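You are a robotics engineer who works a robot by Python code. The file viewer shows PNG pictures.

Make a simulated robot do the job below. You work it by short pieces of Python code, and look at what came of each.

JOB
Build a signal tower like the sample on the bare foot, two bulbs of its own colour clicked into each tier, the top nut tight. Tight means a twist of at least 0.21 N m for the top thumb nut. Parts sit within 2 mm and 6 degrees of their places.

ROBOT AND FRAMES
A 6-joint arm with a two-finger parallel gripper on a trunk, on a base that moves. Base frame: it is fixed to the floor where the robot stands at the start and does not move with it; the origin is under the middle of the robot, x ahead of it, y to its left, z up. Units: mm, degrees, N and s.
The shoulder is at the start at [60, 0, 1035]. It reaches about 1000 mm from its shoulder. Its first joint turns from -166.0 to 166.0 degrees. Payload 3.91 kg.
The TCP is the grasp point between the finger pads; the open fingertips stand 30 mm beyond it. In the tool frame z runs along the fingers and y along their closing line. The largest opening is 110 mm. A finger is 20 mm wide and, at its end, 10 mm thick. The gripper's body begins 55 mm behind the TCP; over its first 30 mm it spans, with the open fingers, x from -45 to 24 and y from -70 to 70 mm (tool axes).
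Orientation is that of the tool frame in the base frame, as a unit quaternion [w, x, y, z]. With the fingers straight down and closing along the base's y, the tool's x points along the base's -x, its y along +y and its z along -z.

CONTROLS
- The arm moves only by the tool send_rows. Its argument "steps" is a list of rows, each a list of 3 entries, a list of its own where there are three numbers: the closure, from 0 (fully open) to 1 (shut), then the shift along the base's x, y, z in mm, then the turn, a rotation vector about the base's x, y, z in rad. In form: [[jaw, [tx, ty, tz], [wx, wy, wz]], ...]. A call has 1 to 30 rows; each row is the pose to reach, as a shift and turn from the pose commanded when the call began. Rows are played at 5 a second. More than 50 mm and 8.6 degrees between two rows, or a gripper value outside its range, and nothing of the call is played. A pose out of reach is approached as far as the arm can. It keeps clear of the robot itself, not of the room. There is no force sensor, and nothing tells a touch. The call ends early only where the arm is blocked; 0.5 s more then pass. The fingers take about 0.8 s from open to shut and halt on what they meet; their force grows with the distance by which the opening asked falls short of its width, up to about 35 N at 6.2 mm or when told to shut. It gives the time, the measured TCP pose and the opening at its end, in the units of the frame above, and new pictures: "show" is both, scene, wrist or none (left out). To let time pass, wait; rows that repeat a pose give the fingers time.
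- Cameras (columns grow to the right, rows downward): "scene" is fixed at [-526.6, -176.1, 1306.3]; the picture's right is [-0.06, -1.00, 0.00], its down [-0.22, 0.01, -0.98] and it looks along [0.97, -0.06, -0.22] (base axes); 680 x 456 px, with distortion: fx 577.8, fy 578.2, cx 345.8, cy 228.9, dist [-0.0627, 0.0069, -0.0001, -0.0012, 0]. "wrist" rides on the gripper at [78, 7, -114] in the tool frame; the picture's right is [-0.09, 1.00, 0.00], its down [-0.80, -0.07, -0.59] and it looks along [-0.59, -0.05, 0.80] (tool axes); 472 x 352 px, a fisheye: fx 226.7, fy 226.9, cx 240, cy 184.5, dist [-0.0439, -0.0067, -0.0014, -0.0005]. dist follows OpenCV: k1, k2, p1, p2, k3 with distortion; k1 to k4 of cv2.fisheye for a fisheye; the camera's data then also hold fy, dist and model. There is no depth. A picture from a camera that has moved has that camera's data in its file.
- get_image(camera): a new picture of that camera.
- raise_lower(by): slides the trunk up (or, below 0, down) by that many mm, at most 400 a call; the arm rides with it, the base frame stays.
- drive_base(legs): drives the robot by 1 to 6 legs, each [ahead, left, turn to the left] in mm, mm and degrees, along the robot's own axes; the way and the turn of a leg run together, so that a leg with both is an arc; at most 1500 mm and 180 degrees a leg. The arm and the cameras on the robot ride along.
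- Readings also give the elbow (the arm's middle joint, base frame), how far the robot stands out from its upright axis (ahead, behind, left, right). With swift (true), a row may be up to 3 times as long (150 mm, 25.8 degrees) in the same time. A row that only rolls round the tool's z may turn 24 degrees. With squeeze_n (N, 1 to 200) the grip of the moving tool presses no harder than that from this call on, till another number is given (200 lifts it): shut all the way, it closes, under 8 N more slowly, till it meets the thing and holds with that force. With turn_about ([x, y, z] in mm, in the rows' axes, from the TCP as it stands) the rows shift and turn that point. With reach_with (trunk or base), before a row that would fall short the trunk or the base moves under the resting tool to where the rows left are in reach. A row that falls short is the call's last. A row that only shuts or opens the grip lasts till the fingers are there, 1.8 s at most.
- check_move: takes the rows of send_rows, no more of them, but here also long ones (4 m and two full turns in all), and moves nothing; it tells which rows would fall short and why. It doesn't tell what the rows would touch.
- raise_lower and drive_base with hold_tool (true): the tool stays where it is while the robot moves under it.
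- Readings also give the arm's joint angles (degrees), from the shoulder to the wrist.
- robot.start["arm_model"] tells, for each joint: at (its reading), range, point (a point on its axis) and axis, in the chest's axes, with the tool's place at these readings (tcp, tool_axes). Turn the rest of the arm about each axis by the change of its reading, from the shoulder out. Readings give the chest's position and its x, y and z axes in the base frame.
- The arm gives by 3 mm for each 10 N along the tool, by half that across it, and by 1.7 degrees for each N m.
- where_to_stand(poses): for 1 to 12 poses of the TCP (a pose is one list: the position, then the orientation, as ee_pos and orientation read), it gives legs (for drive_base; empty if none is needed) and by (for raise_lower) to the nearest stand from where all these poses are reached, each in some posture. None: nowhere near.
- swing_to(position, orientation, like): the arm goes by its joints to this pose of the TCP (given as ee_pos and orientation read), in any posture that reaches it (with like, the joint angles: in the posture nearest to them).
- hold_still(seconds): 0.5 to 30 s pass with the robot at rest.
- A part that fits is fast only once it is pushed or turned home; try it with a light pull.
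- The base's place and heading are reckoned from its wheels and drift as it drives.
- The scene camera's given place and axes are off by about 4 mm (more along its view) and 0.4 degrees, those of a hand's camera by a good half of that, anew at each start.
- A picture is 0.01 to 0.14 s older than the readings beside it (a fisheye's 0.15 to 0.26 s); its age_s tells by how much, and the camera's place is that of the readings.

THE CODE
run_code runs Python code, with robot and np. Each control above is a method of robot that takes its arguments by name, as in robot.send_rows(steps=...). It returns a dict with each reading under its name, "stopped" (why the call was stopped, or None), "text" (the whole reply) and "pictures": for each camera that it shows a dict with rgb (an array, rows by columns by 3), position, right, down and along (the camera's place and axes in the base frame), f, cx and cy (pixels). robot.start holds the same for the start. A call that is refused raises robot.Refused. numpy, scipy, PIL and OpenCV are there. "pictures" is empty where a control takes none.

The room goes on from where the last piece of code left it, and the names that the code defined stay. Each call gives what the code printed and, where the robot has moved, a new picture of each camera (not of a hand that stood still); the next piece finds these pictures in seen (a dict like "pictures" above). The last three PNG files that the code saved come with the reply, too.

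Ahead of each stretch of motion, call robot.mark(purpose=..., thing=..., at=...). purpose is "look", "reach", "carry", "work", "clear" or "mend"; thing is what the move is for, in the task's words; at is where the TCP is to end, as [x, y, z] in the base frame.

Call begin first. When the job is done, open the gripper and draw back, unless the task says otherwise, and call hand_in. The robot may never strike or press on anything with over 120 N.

Request:
begin()

```text
The code runs in /workdir/runs/start0.
t: 0.0
ee_pos: [516.7, -35.6, 1196.6]
orientation: [-0.001, 0.0, 1.0, 0.0]
opening: 110.0
joint angles: [-3.8, 19.2, 0.0, 71.9, 0.0, 89.0, 3.8]
elbow: [153.1, 3.9, 1460.6]
trunk travel left (down, up): [-450.0, 90.0]
robot x, y, heading: [1.9, 1.4, -0.0]
stands out: [562.0, 280.0, 280.0, 280.0]
chest position: [1.4, 0.4, 1034.6]
chest axes: [[1.0, 0.0, -0.0008], [0.0, 1.0, 0.0], [0.0008, 0.0, 1.0]]
at 0 s; pictures: scene, wrist
```

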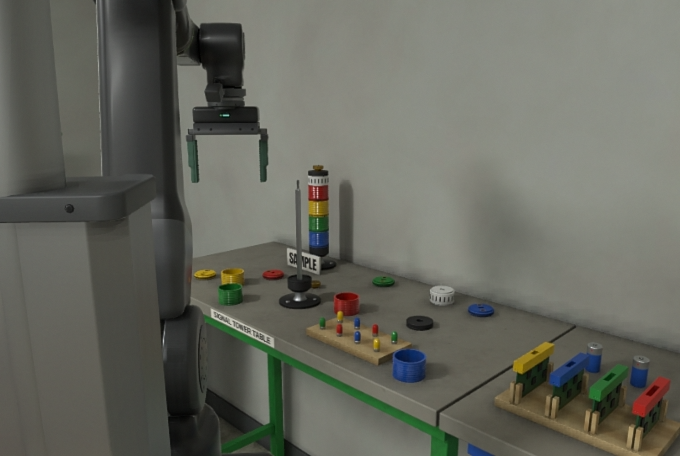

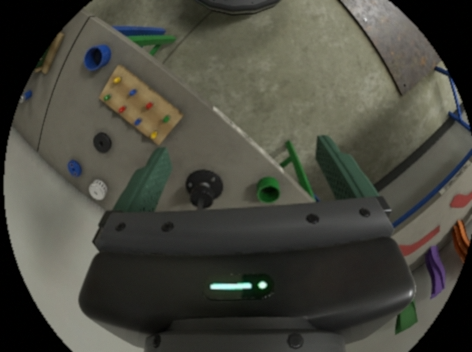

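```python
import cv2, pickle
from PIL import Image
S=robot.start
for k,v in S.items():
    if k!='pictures': print(k,':',v)
for c,p in S['pictures'].items():
    print(c,{k:v for k,v in p.items() if k!='rgb'})
im=S['pictures']['scene']['rgb']
Image.fromarray(im[150:400,180:520]).resize((1360,1000),Image.BICUBIC).save('a.png')
im=S['pictures']['wrist']['rgb']
Image.fromarray(im).resize((1416,1056),Image.BICUBIC).save('b.png')
```

```text
stopped : None
text : t: 0.0
ee_pos: [516.7, -35.6, 1196.6]
orientation: [-0.001, 0.0, 1.0, 0.0]
opening: 110.0
joint angles: [-3.8, 19.2, 0.0, 71.9, 0.0, 89.0, 3.8]
elbow: [153.1, 3.9, 1460.6]
trunk travel left (down, up): [-450.0, 90.0]
robot x, y, heading: [1.9, 1.4, -0.0]
stands out: [562.0, 280.0, 280.0, 280.0]
chest position: [1.4, 0.4, 1034.6]
chest axes: [[1.0, 0.0, -0.0008], [0.0, 1.0, 0.0], [0.0008, 0.0, 1.0]]
t : 0.0
ee_pos : [516.7, -35.6, 1196.6]
orientation : [-0.001, 0.0, 1.0, 0.0]
opening : 110.0
joint angles : [-3.8, 19.2, 0.0, 71.9, 0.0, 89.0, 3.8]
elbow : [153.1, 3.9, 1460.6]
trunk travel left (down, up) : [-450.0, 90.0]
robot x, y, heading : [1.9, 1.4, -0.0]
stands out : [562.0, 280.0, 280.0, 280.0]
chest position : [1.4, 0.4, 1034.6]
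chest axes : [[1.0, 0.0, -0.0008], [0.0, 1.0, 0.0], [0.0008, 0.0, 1.0]]
arm_model : {'at': [-3.76, 19.17, 0.0, 71.86, 0.0, 88.97, 3.77], 'range': [[-164.0, 164.0], [-84.0, 118.0], [0.0, 0.0], [2.0, 152.0], [-164.0, 164.0], [-115.0, 115.0], [-172.0, 172.0]], 'point': [[59.3, 0.0, -179.8], [59.2, 0.0, 0.2], [101.3, 2.8, 122.0], [152.6, 6.2, 422.8], [266.7, 13.7, 370.8], [515.2, -35.2, 366.6], [515.2, -35.2, 296.6]], 'axis': [[0.0008, 0.0, -1.0], [-0.0657, 0.9978, -0.0001], [0.0, 0.0, 0.0], [-0.0657, 0.9978, -0.0001], [0.9977, 0.0656, -0.0172], [-0.0657, 0.9978, -0.0001], [0.0008, -0.0001, -1.0]], 'slides': [False, False, False, False, False, False, False], 'tcp': [515.3, -35.2, 161.6], 'tool_axes': [[-1.0, 0.0, -0.0008], [0.0, 1.0, -0.0001], [0.0008, -0.0001, -1.0]]}
scene {'position': array([-526.6, -176.1, 1306.3]), 'right': array([-0.0628, -0.998 ,  0.    ]), 'down': array([-0.2167,  0.0136, -0.9762]), 'along': array([ 0.9742, -0.0613, -0.2171]), 'f': 577.8, 'cx': 345.8, 'cy': 228.9, 'fy': 578.2, 'dist': array([-0.0627,  0.0069, -0.0001, -0.0012,  0.    ]), 'model': 'radial', 'age_s': 0.077}
wrist {'position': array([ 438.8,  -28.4, 1309.9]), 'right': array([0.0898, 0.9959, 0.0013]), 'down': array([ 0.8002, -0.073 ,  0.5952]), 'along': array([ 0.5929, -0.0525, -0.8035]), 'f': 226.7, 'cx': 240.0, 'cy': 184.5, 'fy': 226.9, 'dist': array([-0.0439, -0.0067, -0.0014, -0.0005]), 'model': 'fisheye', 'age_s': 0.235}
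at 0 s; pictures: a.png, b.png
```

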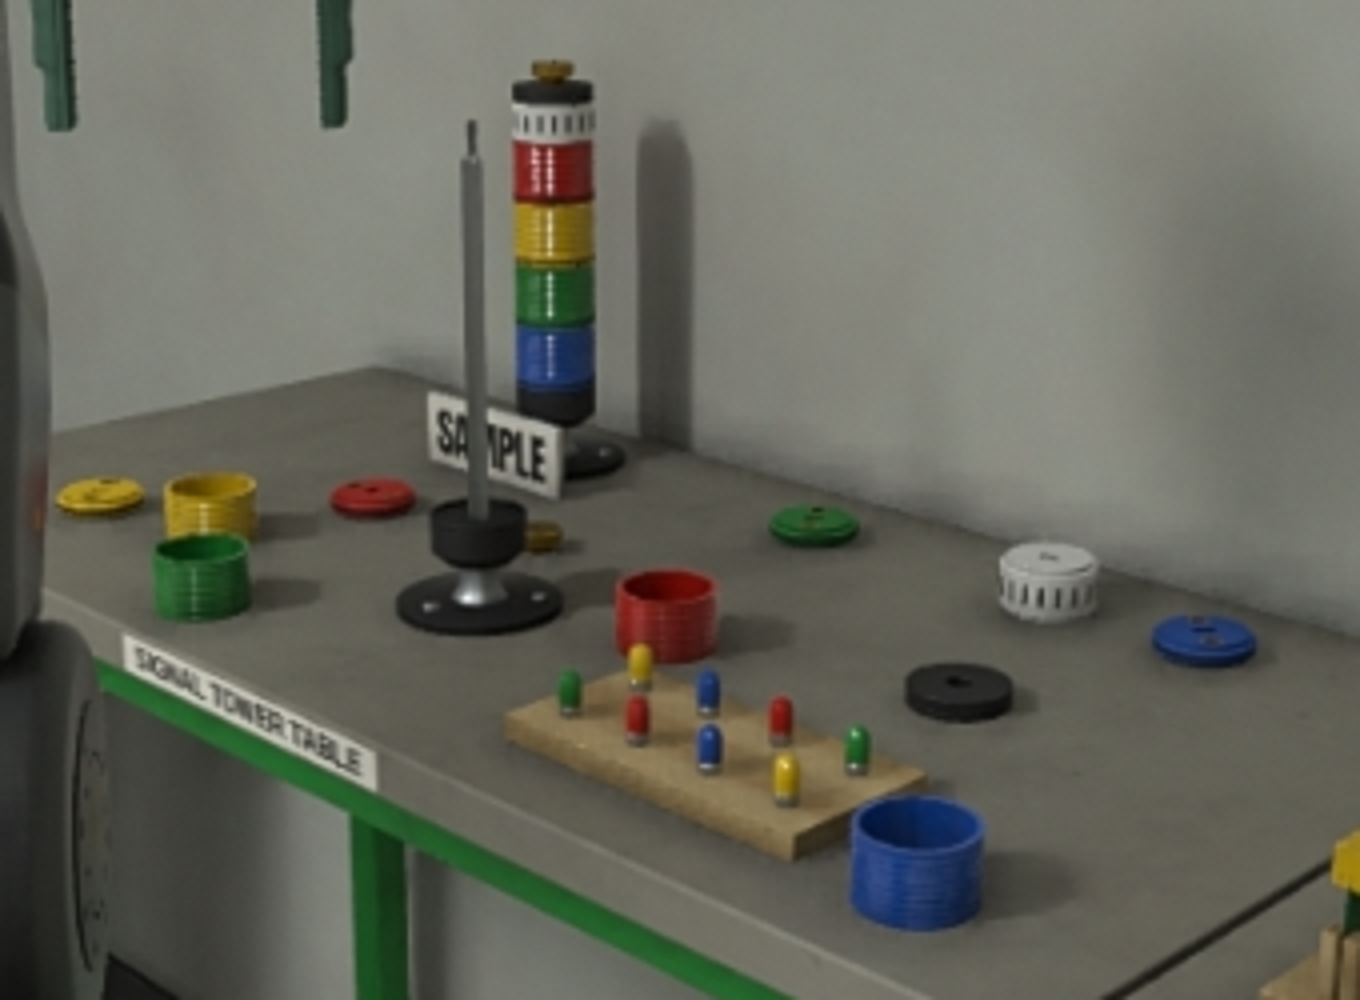

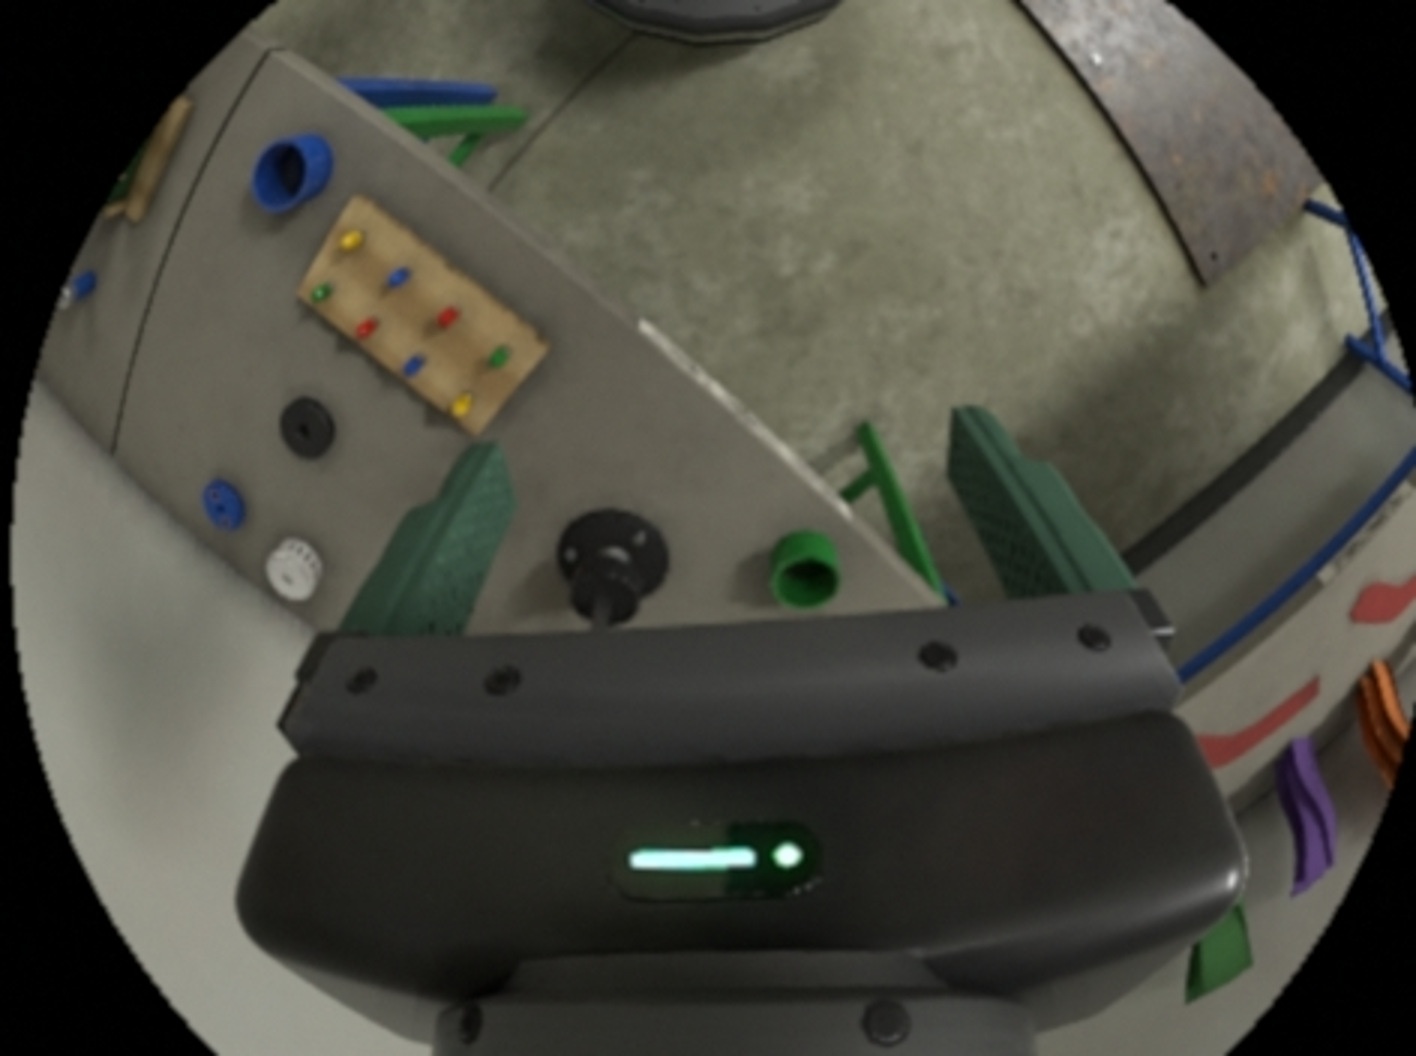

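```python
lib=r'''
import numpy as np, cv2, pickle
from PIL import Image, ImageDraw
from scipy.spatial.transform import Rotation as Rot
from scipy.optimize import least_squares
def camK(p): return np.array([[p['f'],0,p['cx']],[0,p['fy'],p['cy']],[0,0,1.]])
def camR(p):
    M=np.array([p['right'],p['down'],p['along']],float)
    u,s,vt=np.linalg.svd(M); return u@vt
def ray(p,uv):
    uv=np.array(uv,float).reshape(-1,1,2)
    if p['model']=='fisheye':
        x=(uv[:,0,0]-p['cx'])/p['f']; y=(uv[:,0,1]-p['cy'])/p['fy']
        td=np.hypot(x,y); t=td.copy(); k=p['dist']
        for i in range(20):
            t=td/(1+k[0]*t**2+k[1]*t**4+k[2]*t**6+k[3]*t**8)
        s=np.sin(t)/np.maximum(td,1e-12)
        d=np.c_[x*s,y*s,np.cos(t)]
    else:
        n=cv2.undistortPoints(uv,camK(p),np.array(p['dist'],float)).reshape(-1,2)
        d=np.c_[n,np.ones(len(n))]
    d=d@camR(p); d/=np.linalg.norm(d,axis=1)[:,None]
    return d
def proj(p,P):
    P=np.array(P,float).reshape(-1,3)
    c=(P-p['position'])@camR(p).T
    k=p['dist']
    if p['model']=='fisheye':
        r=np.hypot(c[:,0],c[:,1]); t=np.arctan2(r,c[:,2])
        td=t*(1+k[0]*t**2+k[1]*t**4+k[2]*t**6+k[3]*t**8)
        s=td/np.maximum(r,1e-12)
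        return np.c_[p['cx']+p['f']*c[:,0]*s,p['cy']+p['fy']*c[:,1]*s]
    x=c[:,0]/c[:,2]; y=c[:,1]/c[:,2]; r2=x*x+y*y
    g=1+k[0]*r2+k[1]*r2**2+k[4]*r2**3
    xd=x*g+2*k[2]*x*y+k[3]*(r2+2*x*x); yd=y*g+k[2]*(r2+2*y*y)+2*k[3]*x*y
    return np.c_[p['cx']+p['f']*xd,p['cy']+p['fy']*yd]
def onz(p,uv,z):
    d=ray(p,uv); t=(z-p['position'][2])/d[:,2]
    r=p['position']+d*t[:,None]
    return r[0] if len(r)==1 else r
def tri(obs):
    A=np.zeros((3,3)); b=np.zeros(3)
    for p,uv in obs:
        d=ray(p,uv)[0]; M=np.eye(3)-np.outer(d,d); A+=M; b+=M@p['position']
    X=np.linalg.solve(A,b)
    return X,[float(np.round(np.linalg.norm(proj(p,X)[0]-uv),2)) for p,uv in obs]
def crop(p,box,s,fn,pts=None,grid=True,gam=1.0,curves=None):
    x0,y0,x1,y1=[int(v) for v in box]
    im=Image.fromarray(p['rgb']).crop((x0,y0,x1,y1)).resize(((x1-x0)*s,(y1-y0)*s),Image.BICUBIC)
    if gam!=1: im=Image.fromarray((255*(np.array(im)/255.)**gam).astype(np.uint8))
    d=ImageDraw.Draw(im)
    f=lambda u,v:((u-x0+.5)*s-.5,(v-y0+.5)*s-.5)
    if grid:
        st=10 if s>=5 else 20
        for u in range((x0//st+1)*st,x1,st):
            a=f(u,0)[0]; d.line([(a,0),(a,8)],fill=(255,255,0)); d.text((a-8,9),str(u),fill=(255,255,0))
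        for v in range((y0//st+1)*st,y1,st):
            a=f(0,v)[1]; d.line([(0,a),(8,a)],fill=(255,255,0)); d.text((10,a-5),str(v),fill=(255,255,0))
    if pts is not None:
        for u,v in np.array(pts).reshape(-1,2):
            a,b=f(u,v); d.ellipse([a-1.5,b-1.5,a+1.5,b+1.5],fill=(255,0,255))
    if curves is not None:
        for c in curves:
            d.line([f(u,v) for u,v in c],fill=(255,0,255),width=1)
    if fn: im.save(fn)
    return im
def circ(c,r,n=48):
    a=np.linspace(0,2*np.pi,n+1)
    return np.c_[c[0]+r*np.cos(a),c[1]+r*np.sin(a),np.full(n+1,c[2])]
'''
open('lib.py','w').write(lib); exec(lib)
np.set_printoptions(precision=2,suppress=True,linewidth=150)
s0=S['pictures']['scene']; w0=S['pictures']['wrist']
A=lambda x,y:((x+.5)/4-.5+180,(y+.5)/4-.5+150)
B=lambda x,y:((x+.5)/3-.5,(y+.5)/3-.5)
pairs={'cap':((958,682),(304,428)),'blueplate':((1204,632),(222,505)),'buzzer':((1049,557),(289,578)),'greenlens top':((201,547),(806,578)),'bluelens top':((918,820),(281,178)),
'boardc1':((793,838),(358,197)),'boardc2':((505,716),(548,347)),'boardc3':((926,775),(299,293)),'y1':((787,768),(349,241)),'g':((569,684),(498,358)),'screw1':((431,607),(640,537)),'screw2':((539,596),(571,554)),
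'tablecorner':((1030,1040),(275,50))}
for k,(a,b) in pairs.items(): print(k,tri([(s0,A(*a)),(w0,B(*b))]))
```

```text
cap (array([ 609.2 , -402.74,  853.14]), [0.21, 0.16])
blueplate (array([ 669.32, -552.75,  853.89]), [0.74, 0.5])
buzzer (array([ 751.7 , -483.07,  872.97]), [0.3, 0.22])
greenlens top (array([786.4 ,  12.81, 878.84]), [1.1, 1.04])
bluelens top (array([ 395.37, -343.76,  874.41]), [0.67, 0.52])
boardc1 (array([ 433.39, -293.49,  849.58]), [0.8, 0.65])
boardc2 (array([ 580.3 , -164.71,  852.72]), [0.27, 0.25])
boardc3 (array([ 492.81, -365.29,  852.42]), [0.31, 0.24])
y1 (array([ 464.  , -294.94,  870.9 ]), [0.18, 0.15])
g (array([ 576.99, -197.46,  870.68]), [0.3, 0.28])
screw1 (array([ 752.78, -121.98,  851.06]), [0.68, 0.63])
screw2 (array([ 763.64, -184.32,  852.6 ]), [0.46, 0.42])
tablecorner (array([ 270.98, -365.35,  836.71]), [2.59, 1.65])
at 0 s; pictures: none, as the robot has not moved
```

```python
ims=[robot.get_image(camera='scene')['pictures']['scene'] for i in range(8)]
sa=dict(ims[0]); sa['rgb']=np.mean([i['rgb'] for i in ims],0).round().astype(np.uint8)
print(np.abs(ims[0]['rgb'].astype(int)-ims[1]['rgb']).mean(), ims[0]['position'])
crop(sa,(270,155,350,315),7,'a.png',gam=0.8)
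crop(sa,(185,255,330,315),10,'b.png',gam=0.8)
crop(sa,(360,265,505,340),10,'c.png',gam=0.8)
for k,(uv,z) in {'yplate':((101,492),848),'ylens':((210,486),878),'rplate':((373,492),848),'nut':((543,531),850),'gplate':((814,520),848),'rlens':((667,584),878),'foot':((480,602),846),'samplefoot':((560,455),846),'sign l':((430,458),838),'sign r':((563,499),838),'tablefar':((373,367),838),'wall2':((1360,636),838),'front1':((45,590),838),'front2':((800,945),838)}.items():
    print(k,onz(s0,A(*uv),z))
```

```text
0.8022929566563467 [-526.6 -176.1 1306.3]
yplate [1004.96  113.37  848.  ]
ylens [914.19  26.41 878.  ]
rplate [994.31 -72.48 848.  ]
nut [ 894.45 -187.19  850.  ]
gplate [ 912.86 -364.75  848.  ]
rlens [ 705.79 -254.97  878.  ]
foot [ 772.49 -148.55  846.  ]
samplefoot [1085.28 -201.64  846.  ]
sign l [1111.13 -106.82  838.  ]
sign r [1002.87 -202.08  838.  ]
tablefar [1395.19  -48.25  838.  ]
wall2 [ 701.49 -656.82  838.  ]
front1 [831.7  118.07 838.  ]
front2 [ 356.19 -288.85  838.  ]
at 0 s; pictures: a.png, b.png, c.png
```

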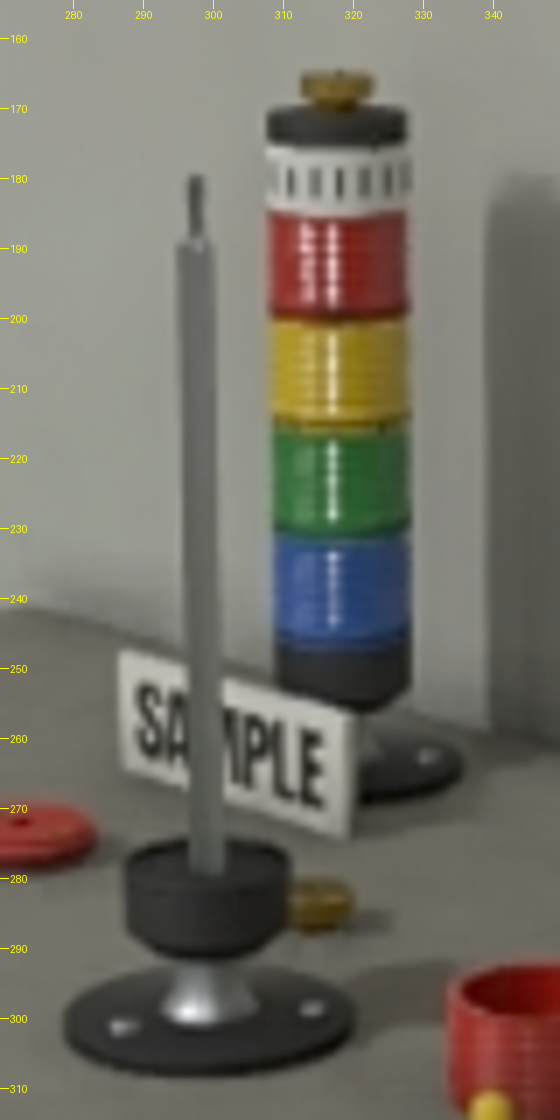

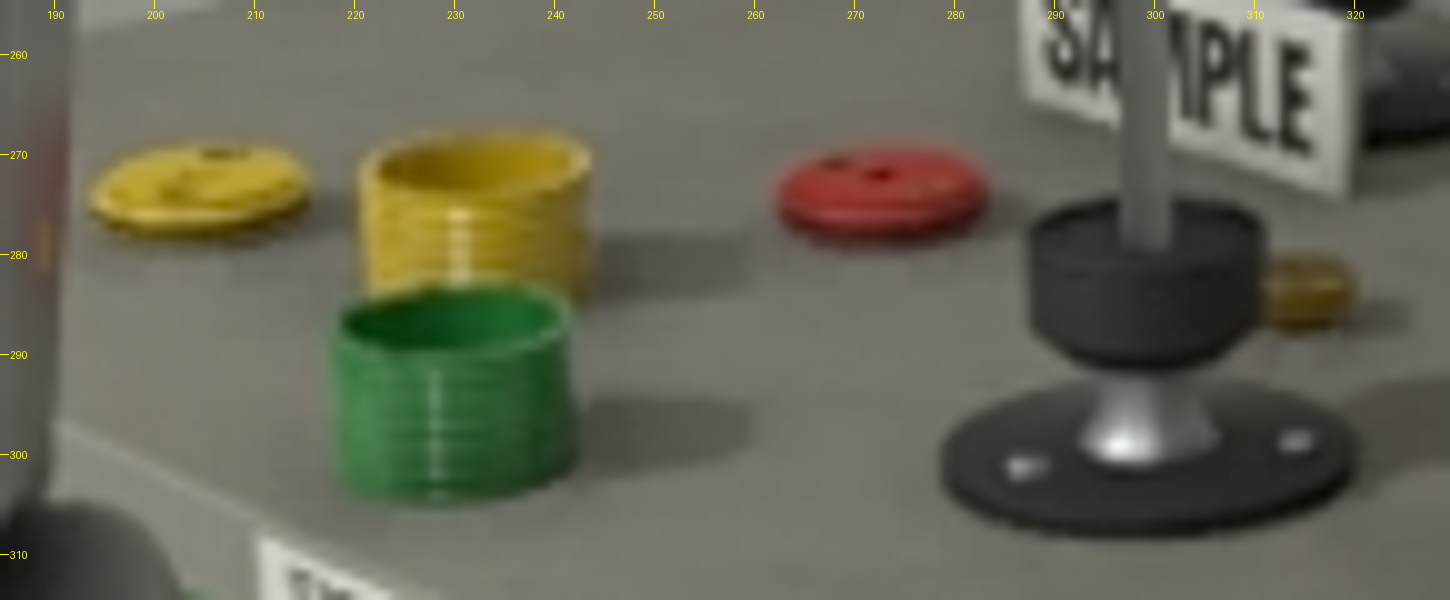

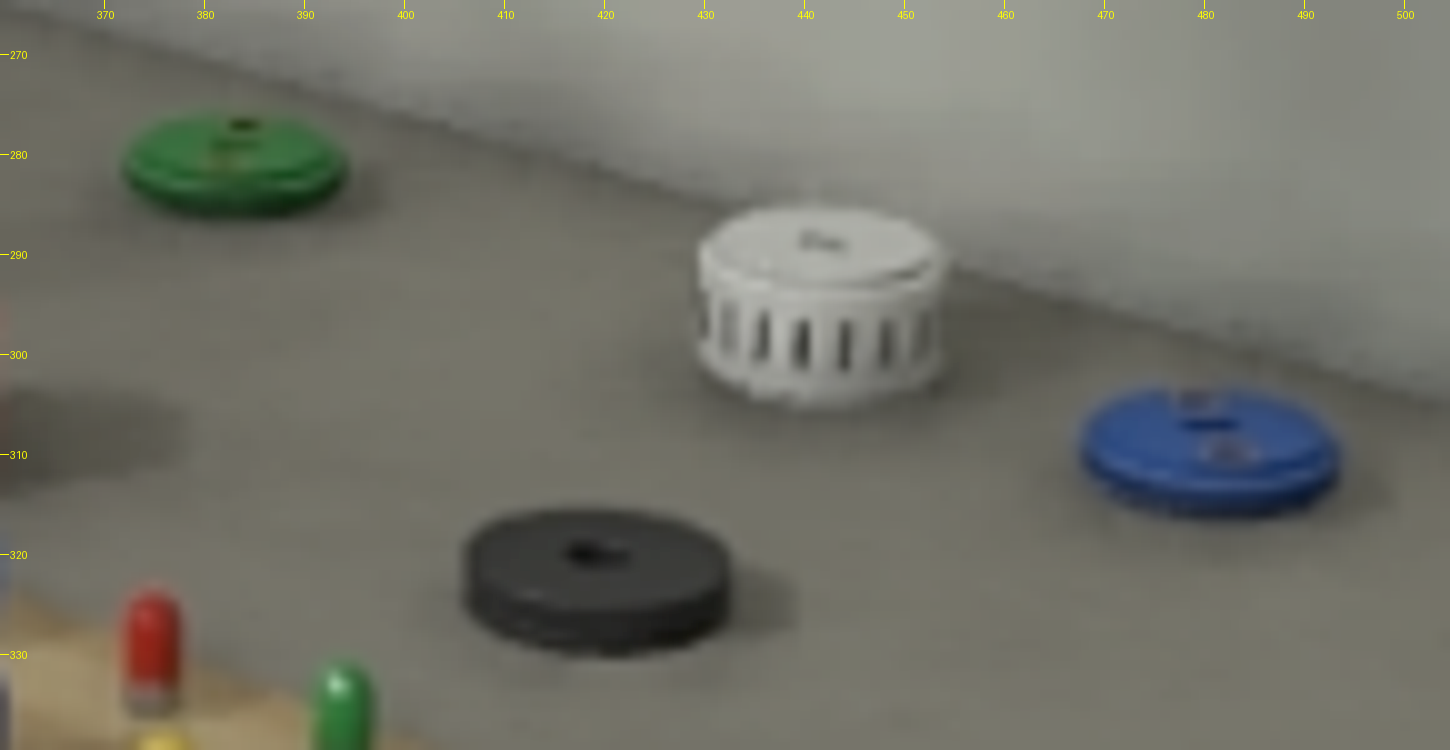

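```python
lib2=r'''
AM=robot.start['arm_model']
JI=[0,1,3,4,5,6]
Q0=np.array(AM['at'])[JI]; PT=np.array(AM['point'])[JI]; AX=np.array(AM['axis'])[JI]; AX/=np.linalg.norm(AX,axis=1)[:,None]
RNG=np.array(AM['range'])[JI]; TCP0=np.array(AM['tcp']); TA0=np.array(AM['tool_axes']).T
u_,s_,vt_=np.linalg.svd(TA0); TA0=u_@vt_
def rodr(a,t):
    K=np.array([[0,-a[2],a[1]],[a[2],0,-a[0]],[-a[1],a[0],0]]); return np.eye(3)+np.sin(t)*K+(1-np.cos(t))*K@K
def fk(q,ch,full=False):
    R=ch[1].copy(); t=np.array(ch[0],float); Ts=[]
    for i in range(6):
        Ri=rodr(AX[i],np.radians(q[i]-Q0[i])); t=t+R@(PT[i]-Ri@PT[i]); R=R@Ri; Ts.append((R,t))
    if full: return R@TCP0+t,R@TA0,Ts
    return R@TCP0+t,R@TA0
def ik(P,R,ch,q):
    q=np.array(q,float)
    for it in range(80):
        p,r,Ts=fk(q,ch,True)
        e=np.r_[P-p,200*Rot.from_matrix(R@r.T).as_rotvec()]
        if np.linalg.norm(e)<0.02: return q,True
        J=np.zeros((6,6))
        for i in range(6):
            a=Ts[i][0]@AX[i]; o=Ts[i][0]@PT[i]+Ts[i][1]
            J[:3,i]=np.cross(a,p-o); J[3:,i]=200*a
        dq=J.T@np.linalg.solve(J@J.T+25*np.eye(6),e)
        m=np.abs(dq).max()
        if m>0.25: dq*=0.25/m
        q=q+np.degrees(dq)
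    return q,False
def inlim(q,m=0): return bool(np.all(q>=RNG[:,0]+m) and np.all(q<=RNG[:,1]-m))
def Rz(d): return rodr(np.array([0,0,1.]),np.radians(d))
def toolR(az,tilt):
    # az: horizontal direction (deg, base) in which the fingers point when tilted, = side on which the camera sits when upright
    a=np.radians(az); t=np.radians(tilt)
    h=np.array([np.cos(a),np.sin(a),0]); up=np.array([0,0,1.])
    z=h*np.sin(t)-up*np.cos(t); x=h*np.cos(t)+up*np.sin(t)
    return np.c_[x,np.cross(z,x),z]
def q2R(q): return Rot.from_quat([q[1],q[2],q[3],q[0]]).as_matrix()
def R2q(R):
    q=Rot.from_matrix(R).as_quat(); return [float(q[3]),float(q[0]),float(q[1]),float(q[2])]
def armpts(q,ch):
    p,r,Ts=fk(q,ch,True)
    T=lambda i,x:Ts[i][0]@np.array(x,float)+Ts[i][1]
    sh=T(1,PT[1]); el=T(1,PT[2]); f0=T(2,PT[3]-AX[3]*110); w0=T(3,PT[3]+AX[3]*244.8); w1=T(4,PT[4])
    return dict(sh=sh,el=el,f0=f0,w0=w0,w1=w1,tcp=p,R=r)
def segd(a,b,c,d,n=25):
    s=np.linspace(0,1,n)[:,None]; X=a+(b-a)*s; v=d-c
    t=np.clip((X-c)@v/(v@v),0,1)[:,None]
    return np.linalg.norm(X-(c+v*t),axis=1).min()
'''
open('lib2.py','w').write(lib2); exec(lib2)
ch0=(np.array(S['chest position']),np.array(S['chest axes']).T)
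print(fk(Q0,ch0)); print(armpts(Q0,ch0))
# rod height and table edge
d=ray(sa,(297.5,179.7))[0]; t=(772+526.6)/d[0]; print('rod tip',sa['position']+d*t)
for v in [(297.7,189),(299.2,277),(299.2,290)]:
    d=ray(sa,v)[0]; t=(772+526.6)/d[0]; print(sa['position']+d*t)
for v in [165,169.5,175,184.5,200,216,231.5,247]:
    d=ray(sa,(318,v))[0]; t=(1085-(28 if v>170 else 0)+526.6)/d[0]; print('sample',v,sa['position']+d*t)
for uv in [(275,50),(400,128),(520,220),(640,322),(850,515),(940,600)]:
    print(onz(w0,B(*uv),838))
crop(sa,(150,10,300,190),6,'a.png',gam=0.6)
crop(sa,(0,0,680,456),2,'b.png',gam=0.7)
```

```text
(array([ 516.83,  -34.8 , 1195.79]), array([[-1., -0.,  0.],
       [-0.,  1., -0.],
       [ 0., -0., -1.]]))
{'sh': array([  60.6 ,    0.4 , 1034.75]), 'el': array([ 154.34,    6.6 , 1457.28]), 'f0': array([ 158.65,    6.88, 1407.17]), 'w0': array([ 512.63,   30.16, 1400.78]), 'w1': array([ 516.89,  -34.8 , 1400.79]), 'tcp': array([ 516.83,  -34.8 , 1195.79]), 'R': array([[-1., -0.,  0.],
       [-0.,  1., -0.],
       [ 0., -0., -1.]])}
rod tip [ 772.   -148.77 1131.93]
[ 772.   -148.85 1110.79]
[ 772.   -148.59  903.22]
[ 772.   -148.01  871.3 ]
sample 165 [1085.   -199.87 1130.61]
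sample 169.5 [1085.   -199.75 1118.04]
sample 175 [1057.   -199.19 1106.16]
sample 184.5 [1057.   -198.92 1079.85]
sample 200 [1057.   -198.48 1036.54]
sample 216 [1057.   -198.01  991.33]
sample 231.5 [1057.   -197.55  947.01]
sample 247 [1057.   -197.08  902.15]
[ 271.74 -359.57  838.  ]
[ 389.56 -253.2   838.  ]
[ 484.57 -173.05  838.  ]
[575.06 -98.46 838.  ]
[755.75  52.44 838.  ]
[859.45 143.23 838.  ]
at 0 s; pictures: a.png, b.png
```

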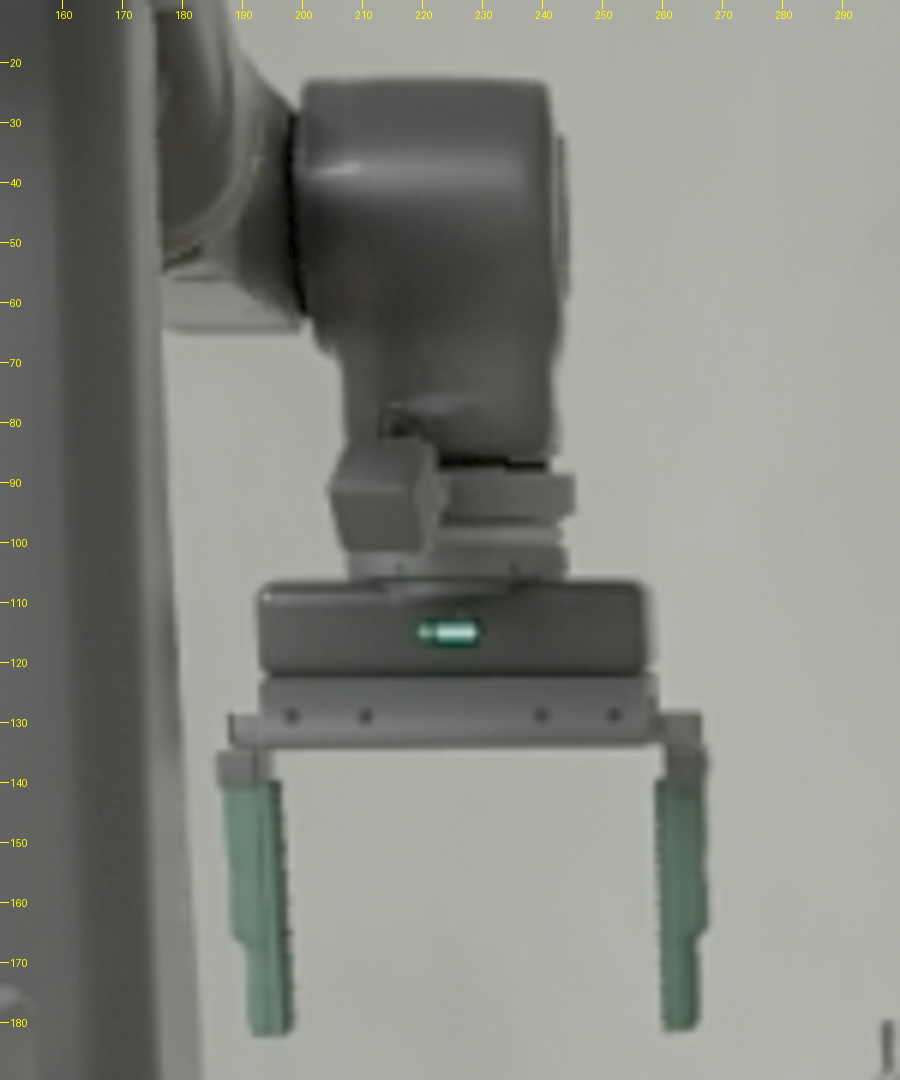

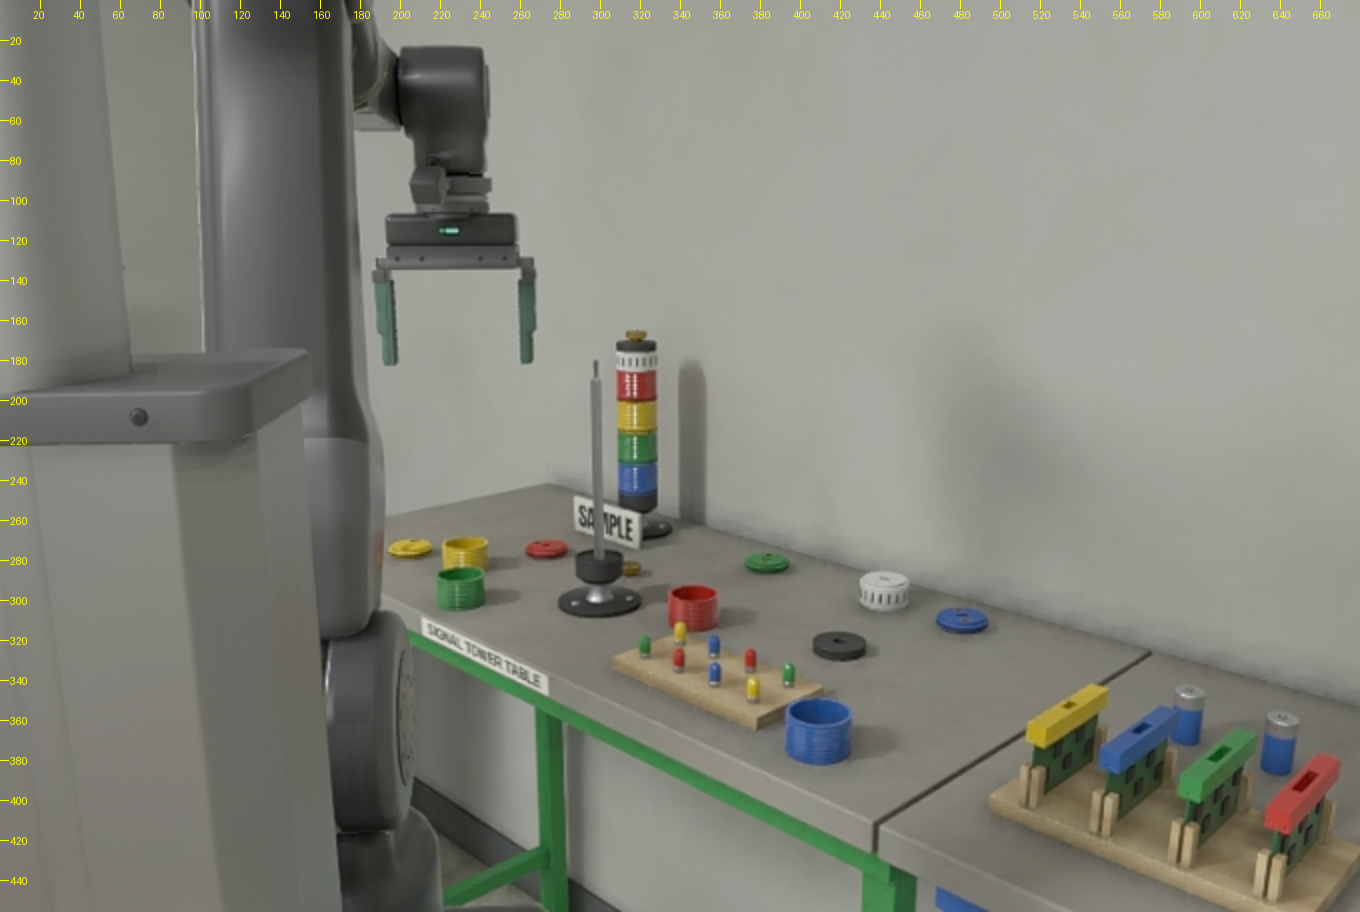

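```python
for k,(a,b) in {'blue':((479,304.5),(482.5,309.7)),'green':((384,277),(382,281)),'red':((268,271),(277.5,274)),'yellow':((207,270),(202,274))}.items():
    pa,pb=onz(sa,a,850),onz(sa,b,850); d=pb-pa; print(k,(pa+pb)/2,np.linalg.norm(d),np.degrees(np.arctan2(d[1],d[0]))%180)
TA=40.5; Ut=np.array([np.cos(np.radians(TA)),np.sin(np.radians(TA)),0]); Nt=np.array([Ut[1],-Ut[0],0]); HN=TA-90
W={'foot':(772,-148.6),'yp':(1000,113),'yl':(914,26),'gl':(786,13),'rp':(990,-72),'nut':(894,-187),'gp':(908,-364),'rl':(706,-255),'cap':(609,-403),'buz':(752,-483),'bp':(672,-554),'bl':(395,-344),'sample':(1085,-200),'b1':(464,-295),'b2':(577,-197)}
W={k:np.array([*v,0.]) for k,v in W.items()}
for k,v in W.items(): print(k,round(v@Nt),round(v@Ut))
def chest(n,t,z,h=HN): return (Nt*n+Ut*t+[0,0,z],Rz(h))
def solve(P,R,ch,seeds=None):
    out=[]
    d=ch[1].T@(P-ch[0])-[60,0,0]; j1=-np.degrees(np.arctan2(d[1],d[0]))
    for j5,j6 in [(0,80),(60,60),(-60,60),(100,-50),(-100,-50),(0,-30)]:
        for j7 in (-120,0,120):
            q,ok=ik(P,R,ch,[j1,35,70,j5,j6,j7])
            if not ok: continue
            q=(q+180)%360-180
            if inlim(q) and not any(np.abs(q-o).max()<1 for o in out): out.append(q)
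    return out
def clr(q,ch,c,top=1132,r=0):
    a=armpts(q,ch); c0=np.r_[c[:2],840]; c1=np.r_[c[:2],top]
    return round(min(segd(a['f0'],a['w0'],c0,c1)-48,segd(a['w0'],a['w1'],c0,c1)-45,segd(a['sh'],a['el'],c0,c1)-60)-r)
for t in (380,450):
  for z in (1035,1115):
    ch=chest(130,t,z); print('--- t',t,'z',z)
    for k in ('bp','gp','rp','yp','nut','b1','b2'):
        P=W[k]+[0,0,885]; so=solve(P,toolR(HN+90,0),ch)
        print(k,[(q.round().astype(int).tolist(),clr(q,ch,W['foot']),clr(q,ch,W['sample'],r=28)) for q in so])
```

```text
blue [ 686.7 -559.4  850. ] 33.893861740993955 176.88823721955347
green [ 912.17 -364.33  850.  ] 35.50230986591007 164.33844610417304
red [989.  -72.4 850. ] 40.5037523366323 42.75364255583821
yellow [1004.49  114.12  850.  ] 38.06047901212163 169.26844456683457
foot 614 491
yp 564 834
yl 574 712
gl 501 606
rp 698 706
nut 723 558
gp 866 454
rl 652 371
cap 702 201
buz 856 258
bp 858 151
bl 518 77
sample 857 695
b1 526 161
b2 525 311
--- t 380 z 1035
bp [([14, 67, 41, 0, 72, 76], 167, 387)]
gp [([-12, 64, 48, 0, 68, 102], 7, 101)]
rp [([-39, 55, 67, 0, 58, 129], 146, 86)]
yp [([-57, 53, 71, 0, 56, 147], 268, 251)]
nut [([-25, 51, 76, 0, 53, 115], 43, 103)]
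b1 [([24, 37, 106, 0, 37, 66], 225, 488)]
b2 [([1, 33, 116, 0, 31, 89], 97, 384)]
--- t 380 z 1115
bp [([14, 73, 41, 0, 65, 76], 180, 388)]
gp [([-12, 70, 49, 0, 61, 102], 34, 101)]
rp [([-39, 62, 68, 0, 50, 129], 157, 86)]
yp [([-57, 61, 71, 0, 48, 147], 280, 251)]
nut [([-25, 59, 77, 0, 45, 115], 53, 103)]
b1 [([24, 49, 106, 0, 25, 66], 226, 488)]
b2 [([1, 46, 116, 0, 17, 89], 97, 384)]
--- t 450 z 1035
bp [([19, 71, 32, 0, 77, 71], 133, 373)]
gp [([-6, 63, 49, 0, 67, 96], 8, 100)]
rp [([-33, 51, 75, 0, 54, 123], 166, 86)]
yp [([-53, 48, 82, 0, 50, 143], 289, 251)]
nut [([-18, 49, 80, 0, 51, 108], 58, 96)]
b1 [([32, 40, 99, 0, 41, 58], 217, 487)]
b2 [([12, 34, 112, 0, 33, 78], 91, 376)]
--- t 450 z 1115
bp [([19, 77, 33, 0, 70, 71], 145, 373)]
gp [([-6, 70, 50, 0, 60, 96], 38, 100)]
rp [([-33, 59, 75, 0, 46, 123], 176, 86)]
yp [([-53, 57, 82, 0, 41, 143], 298, 251)]
nut [([-18, 57, 80, 0, 42, 108], 67, 96)]
b1 [([32, 51, 99, 0, 30, 58], 221, 487)]
b2 [([12, 47, 113, 0, 20, 78], 91, 376)]
at 0 s; pictures: none, as the robot has not moved
```

```python
ch=chest(130,420,1115)
def handclr(P,R,c,top,r):
    # hand as capsules
    c0=np.r_[c[:2],840]; c1=np.r_[c[:2],top]
    T=lambda x:P+R@np.array(x,float)
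    return round(min(segd(T([-10,-45,-80]),T([-10,45,-80]),c0,c1)-42,segd(T([0,0,-100]),T([0,0,-205]),c0,c1)-45,segd(T([40,7,-125]),T([88,7,-125]),c0,c1)-24)-r)
for k,z in (('foot',905),('foot',1145),('bp',846),('gp',846),('rp',846),('yp',846)):
    print('---',k,z)
    for da in (-100,-70,-40,-15,15,40,70,100):
        R=toolR(HN+da,50); P=W[k]+[0,0,z]-R[:,2]*20
        so=solve(P,R,ch)
        print(da,[(q.round().astype(int).tolist(),clr(q,ch,W['foot']),clr(q,ch,W['sample'],r=28)) for q in so],handclr(P,R,W['foot'],1132,6),handclr(P,R,W['sample'],1132,28))
```

```text
--- foot 905
-100 [([-34, 60, 91, -36, 72, -21], 127, 142), ([-22, 59, 79, 139, -78, 145], 64, 102)] 25 142
-70 [([-36, 56, 108, -63, 56, -18], 127, 231), ([-28, 54, 92, 121, -62, 141], 93, 174)] 25 184
-40 [([-28, 54, 124, -110, 49, -3], 127, 313), ([-31, 51, 105, 93, -47, 148], 112, 253)] 25 231
-15 [([-12, 54, 129, -154, 53, 2], 127, 366), ([-31, 51, 116, 56, -42, 166], 125, 320)] 25 271
15 [([8, 53, 124, 157, 48, 1], 127, 406)] 25 311
40 [([13, 51, 113, 114, 42, 19], 122, 404)] 25 320
70 [([11, 52, 100, 75, 52, 36], 106, 360), ([14, 55, 119, -90, -50, -171], 127, 402)] 25 306
100 [([7, 56, 87, 52, 68, 38], 84, 303), ([17, 58, 102, -129, -61, -159], 127, 357)] 25 264
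--- foot 1145
-100 [([-34, 36, 86, -34, 96, -38], 188, 194), ([-22, 35, 75, 139, -100, 126], 189, 194)] 60 166
-70 [([-38, 28, 102, -48, 77, -49], 188, 270), ([-27, 26, 88, 130, -80, 112], 189, 266)] 60 193
-40 [([-36, 18, 118, -67, 54, -57], 188, 344), ([-26, 15, 101, 122, -56, 97], 189, 336)] 60 239
-15 [([-24, 11, 127, -92, 29, -61], 188, 393), ([-17, 8, 110, 124, -29, 74], 189, 391)] 60 278
15 [] 60 317
40 [([1, 10, 108, 58, 36, 98], 189, 418), ([9, 12, 125, -96, -36, -119], 188, 441)] 60 336
70 [([8, 19, 96, 56, 66, 77], 189, 402), ([19, 22, 112, -121, -63, -126], 188, 427)] 60 312
100 [([7, 29, 83, 47, 88, 63], 189, 357), ([18, 31, 96, -137, -85, -135], 188, 385)] 60 271
--- bp 846
-100 [([5, 84, 45, -55, 70, -56], 61, 256), ([11, 81, 33, 127, -74, 108], 111, 302)] 271 302
-70 [([9, 75, 71, -85, 42, -48], 94, 308), ([12, 72, 54, 113, -45, 105], 129, 313)] 205 313
-40 [([22, 70, 80, -142, 23, -23], 181, 380), ([16, 68, 66, 86, -18, 110], 154, 372)] 203 380
-15 [([28, 68, 69, 122, 11, 50], 233, 453)] 254 414
15 [([30, 70, 60, 75, 34, 75], 246, 501), ([31, 72, 77, -77, -34, -139], 242, 500)] 304 460
40 [([32, 76, 46, 60, 58, 74], 244, 517), ([37, 78, 60, -112, -54, -127], 264, 544)] 341 500
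70 [([32, 87, 19, 49, 88, 70], 227, 501), ([39, 90, 29, -133, -85, -123], 261, 544)] 389 541
100 [] 431 545
--- gp 846
-100 [([-20, 88, 33, -42, 90, -48], 30, -43), ([-12, 86, 23, 135, -94, 119], -22, 9)] 180 9
-70 [([-20, 77, 62, -61, 61, -48], 37, 20), ([-14, 75, 48, 123, -66, 114], 19, 20)] 135 20
-40 [([-14, 71, 83, -100, 39, -35], -16, 106), ([-13, 68, 65, 104, -39, 113], 13, 79)] 90 85
-15 [([-3, 68, 88, -150, 27, -16], 4, 178), ([-11, 66, 74, 71, -21, 128], -9, 126)] 35 116
15 [([-6, 67, 87, -17, -25, -170], -21, 213), ([5, 66, 76, 123, 18, 42], 68, 253)] 67 164
40 [([7, 67, 68, 82, 35, 66], 89, 280), ([6, 70, 85, -69, -36, -148], 64, 292)] 121 203
70 [([9, 74, 52, 60, 60, 67], 103, 297), ([14, 76, 67, -113, -56, -133], 128, 333)] 159 240
100 [([7, 83, 29, 47, 88, 62], 80, 282), ([15, 86, 39, -136, -84, -131], 125, 340)] 207 243
--- rp 846
-100 [([-45, 83, 42, -26, 98, -28], 199, 149), ([-36, 82, 35, 147, -102, 140], 149, 92)] 254 61
-70 [([-49, 76, 64, -44, 75, -36], 234, 205), ([-41, 74, 52, 134, -81, 130], 194, 154)] 230 109
-40 [([-49, 70, 86, -72, 54, -31], 234, 242), ([-43, 67, 69, 116, -58, 127], 213, 197)] 187 147
-15 [([-41, 66, 99, -111, 43, -18], 179, 257), ([-44, 64, 81, 94, -41, 131], 207, 222)] 146 162
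15 [([-42, 62, 94, 43, -30, 159], 145, 252)] 103 158
40 [([-18, 63, 96, 145, 31, 16], 13, 204)] 64 138
70 [([-15, 63, 83, 91, 39, 47], 0, 139), ([-19, 66, 100, -62, -42, -164], 12, 192)] 8 97
100 [([-15, 68, 69, 63, 59, 53], 17, 77), ([-10, 70, 85, -110, -55, -148], -44, 132)] 71 48
--- yp 846
-100 [([-60, 84, 39, -15, 105, -17], 278, 332), ([-50, 83, 34, 157, -108, 152], 230, 264)] 369 247
-70 [([-66, 78, 57, -32, 86, -30], 305, 390), ([-57, 76, 48, 142, -91, 138], 269, 332)] 369 293
-40 [([-69, 71, 78, -53, 65, -32], 320, 420), ([-61, 70, 64, 127, -70, 131], 296, 377)] 342 327
-15 [([-67, 67, 95, -83, 50, -24], 316, 422), ([-63, 65, 77, 110, -53, 131], 308, 395)] 304 325
15 [([-54, 64, 106, -135, 43, -9], 260, 374), ([-63, 62, 90, 75, -36, 144], 311, 396)] 255 299
40 [([-60, 62, 101, 27, -35, 170], 251, 353)] 221 262
70 [([-33, 62, 95, 124, 34, 25], 127, 216)] 161 213
100 [([-32, 64, 82, 80, 46, 47], 127, 149), ([-33, 66, 100, -80, -46, -162], 121, 192)] 124 173
at 0 s; pictures: none, as the robot has not moved
```

```python
for k,(uv,zs) in {'rust corner':((1210,288),[0]),'rust edge':((1020,5),[0]),'rust2':((1325,187),[0]),'cart1':((1130,560),[0,150]),'cart2':((1365,355),[0,150]),'cartleg':((1310,205),[0]),'cartleg2':((1350,340),[0]),'blue rail':((1185,675),[600,800]),'blue rail2':((1410,460),[600,800]),'green leg':((865,425),[0]),'green leg r':((525,117),[0]),'blue leg':((493,95),[0]),'base':((715,40),[200,300])}.items():
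    for z in zs:
        p=onz(w0,B(*uv),z); print(k,p,round(p@Nt),round(p@Ut))
```

```text
rust corner [ 727.13 1113.17    0.  ] -374 1276
rust edge [135.13 584.38   0.  ] -357 482
rust2 [ 346.69 1585.69    0.  ] -981 1293
cart1 [1529.33 1033.36    0.  ] 207 1834
cart1 [1404.45  911.78  150.  ] 219 1660
cart2 [ 824.85 1929.01    0.  ] -931 1880
cart2 [ 780.64 1704.86  150.  ] -789 1701
cartleg [ 422.17 1507.66    0.  ] -872 1300
cartleg2 [ 788.45 1810.28    0.  ] -864 1775
blue rail [1335.47  799.37  600.  ] 259 1535
blue rail [1082.85  566.16  800.  ] 273 1191
blue rail2 [ 850.14 1364.25  600.  ] -485 1532
blue rail2 [734.26 971.9  800.  ] -262 1190
green leg [1087.21  227.09    0.  ] 533 974
green leg r [ 354.01 -388.8     0.  ] 526 17
blue leg [ 290.51 -446.1     0.  ] 528 -69
base [280.92 -21.95 200.  ] 199 199
base [295.14 -22.53 300.  ] 209 210
at 0 s; pictures: none, as the robot has not moved
```

```python
D=(Nt*135+Ut*455)[:2]-[1.9,1.4]; ph=np.radians(HN)
V=np.array([[np.sin(ph),-(1-np.cos(ph))],[1-np.cos(ph),np.sin(ph)]])/ph
v=np.linalg.solve(V,D); print(D,v)
tcp_end=Nt*650+Ut*420+[0,0,1271]
robot.mark(purpose='reach',thing='signal tower parts on the table',at=tcp_end.tolist())
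r=robot.raise_lower(by=75)
wa=robot.get_image(camera='wrist')['pictures']['wrist']
r=robot.drive_base(legs=[[float(v[0]),float(v[1]),HN]]); print(r['text'])
```

```text
[431.76 191.44] [321.87 365.89]
t: 4.7
ee_pos: [731.2, -232.7, 1269.6]
orientation: [-0.001, 0.424, 0.906, 0.0]
opening: 110.0
joint angles: [-3.7, 19.2, 0.0, 71.8, 0.0, 89.1, 3.8]
elbow: [530.8, 72.1, 1536.0]
trunk travel left (down, up): [-525.0, 15.0]
robot x, y, heading: [425.3, 190.4, -50.4]
stands out: [563.0, 280.0, 280.0, 280.0]
chest position: [426.9, 186.7, 1108.8]
chest axes: [[0.6412, -0.7674, -0.0009], [0.7674, 0.6412, -0.0001], [0.0007, -0.0007, 1.0]]
at 5 s; pictures: scene, wrist
```

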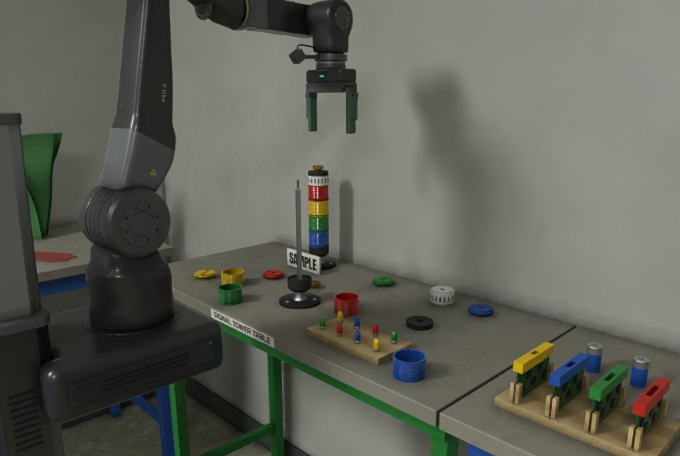

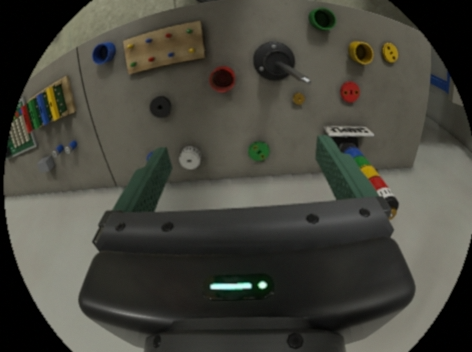

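```python
def shot(cam='wrist',n=6):
    rs=[robot.get_image(camera=cam) for i in range(n)]
    p=dict(rs[-1]['pictures'][cam]); p['rgb']=np.mean([x['pictures'][cam]['rgb'] for x in rs],0).round().astype(np.uint8)
    p['rd']={k:v for k,v in rs[-1].items() if k not in('pictures','text')}
    return p
w1=shot(); s1=shot('scene')
print({k:v for k,v in w1.items() if k!='rgb'})
crop(w1,(240,0,410,120),9,'a.png',gam=0.8)
crop(w1,(85,10,280,175),7,'b.png',gam=0.8)
crop(s1,(270,0,380,140),8,'c.png',gam=0.6)
```

```text
{'position': array([ 685.6, -169.5, 1384.2]), 'right': array([ 0.82,  0.57, -0.  ]), 'down': array([ 0.46, -0.66,  0.59]), 'along': array([ 0.34, -0.49, -0.81]), 'f': 226.7, 'cx': 240.0, 'cy': 184.5, 'fy': 226.9, 'dist': array([-0.04, -0.01, -0.  , -0.  ]), 'model': 'fisheye', 'age_s': 0.224, 'rd': {'stopped': None, 'taken': ''}}
at 5 s; pictures: a.png, b.png, c.png
```

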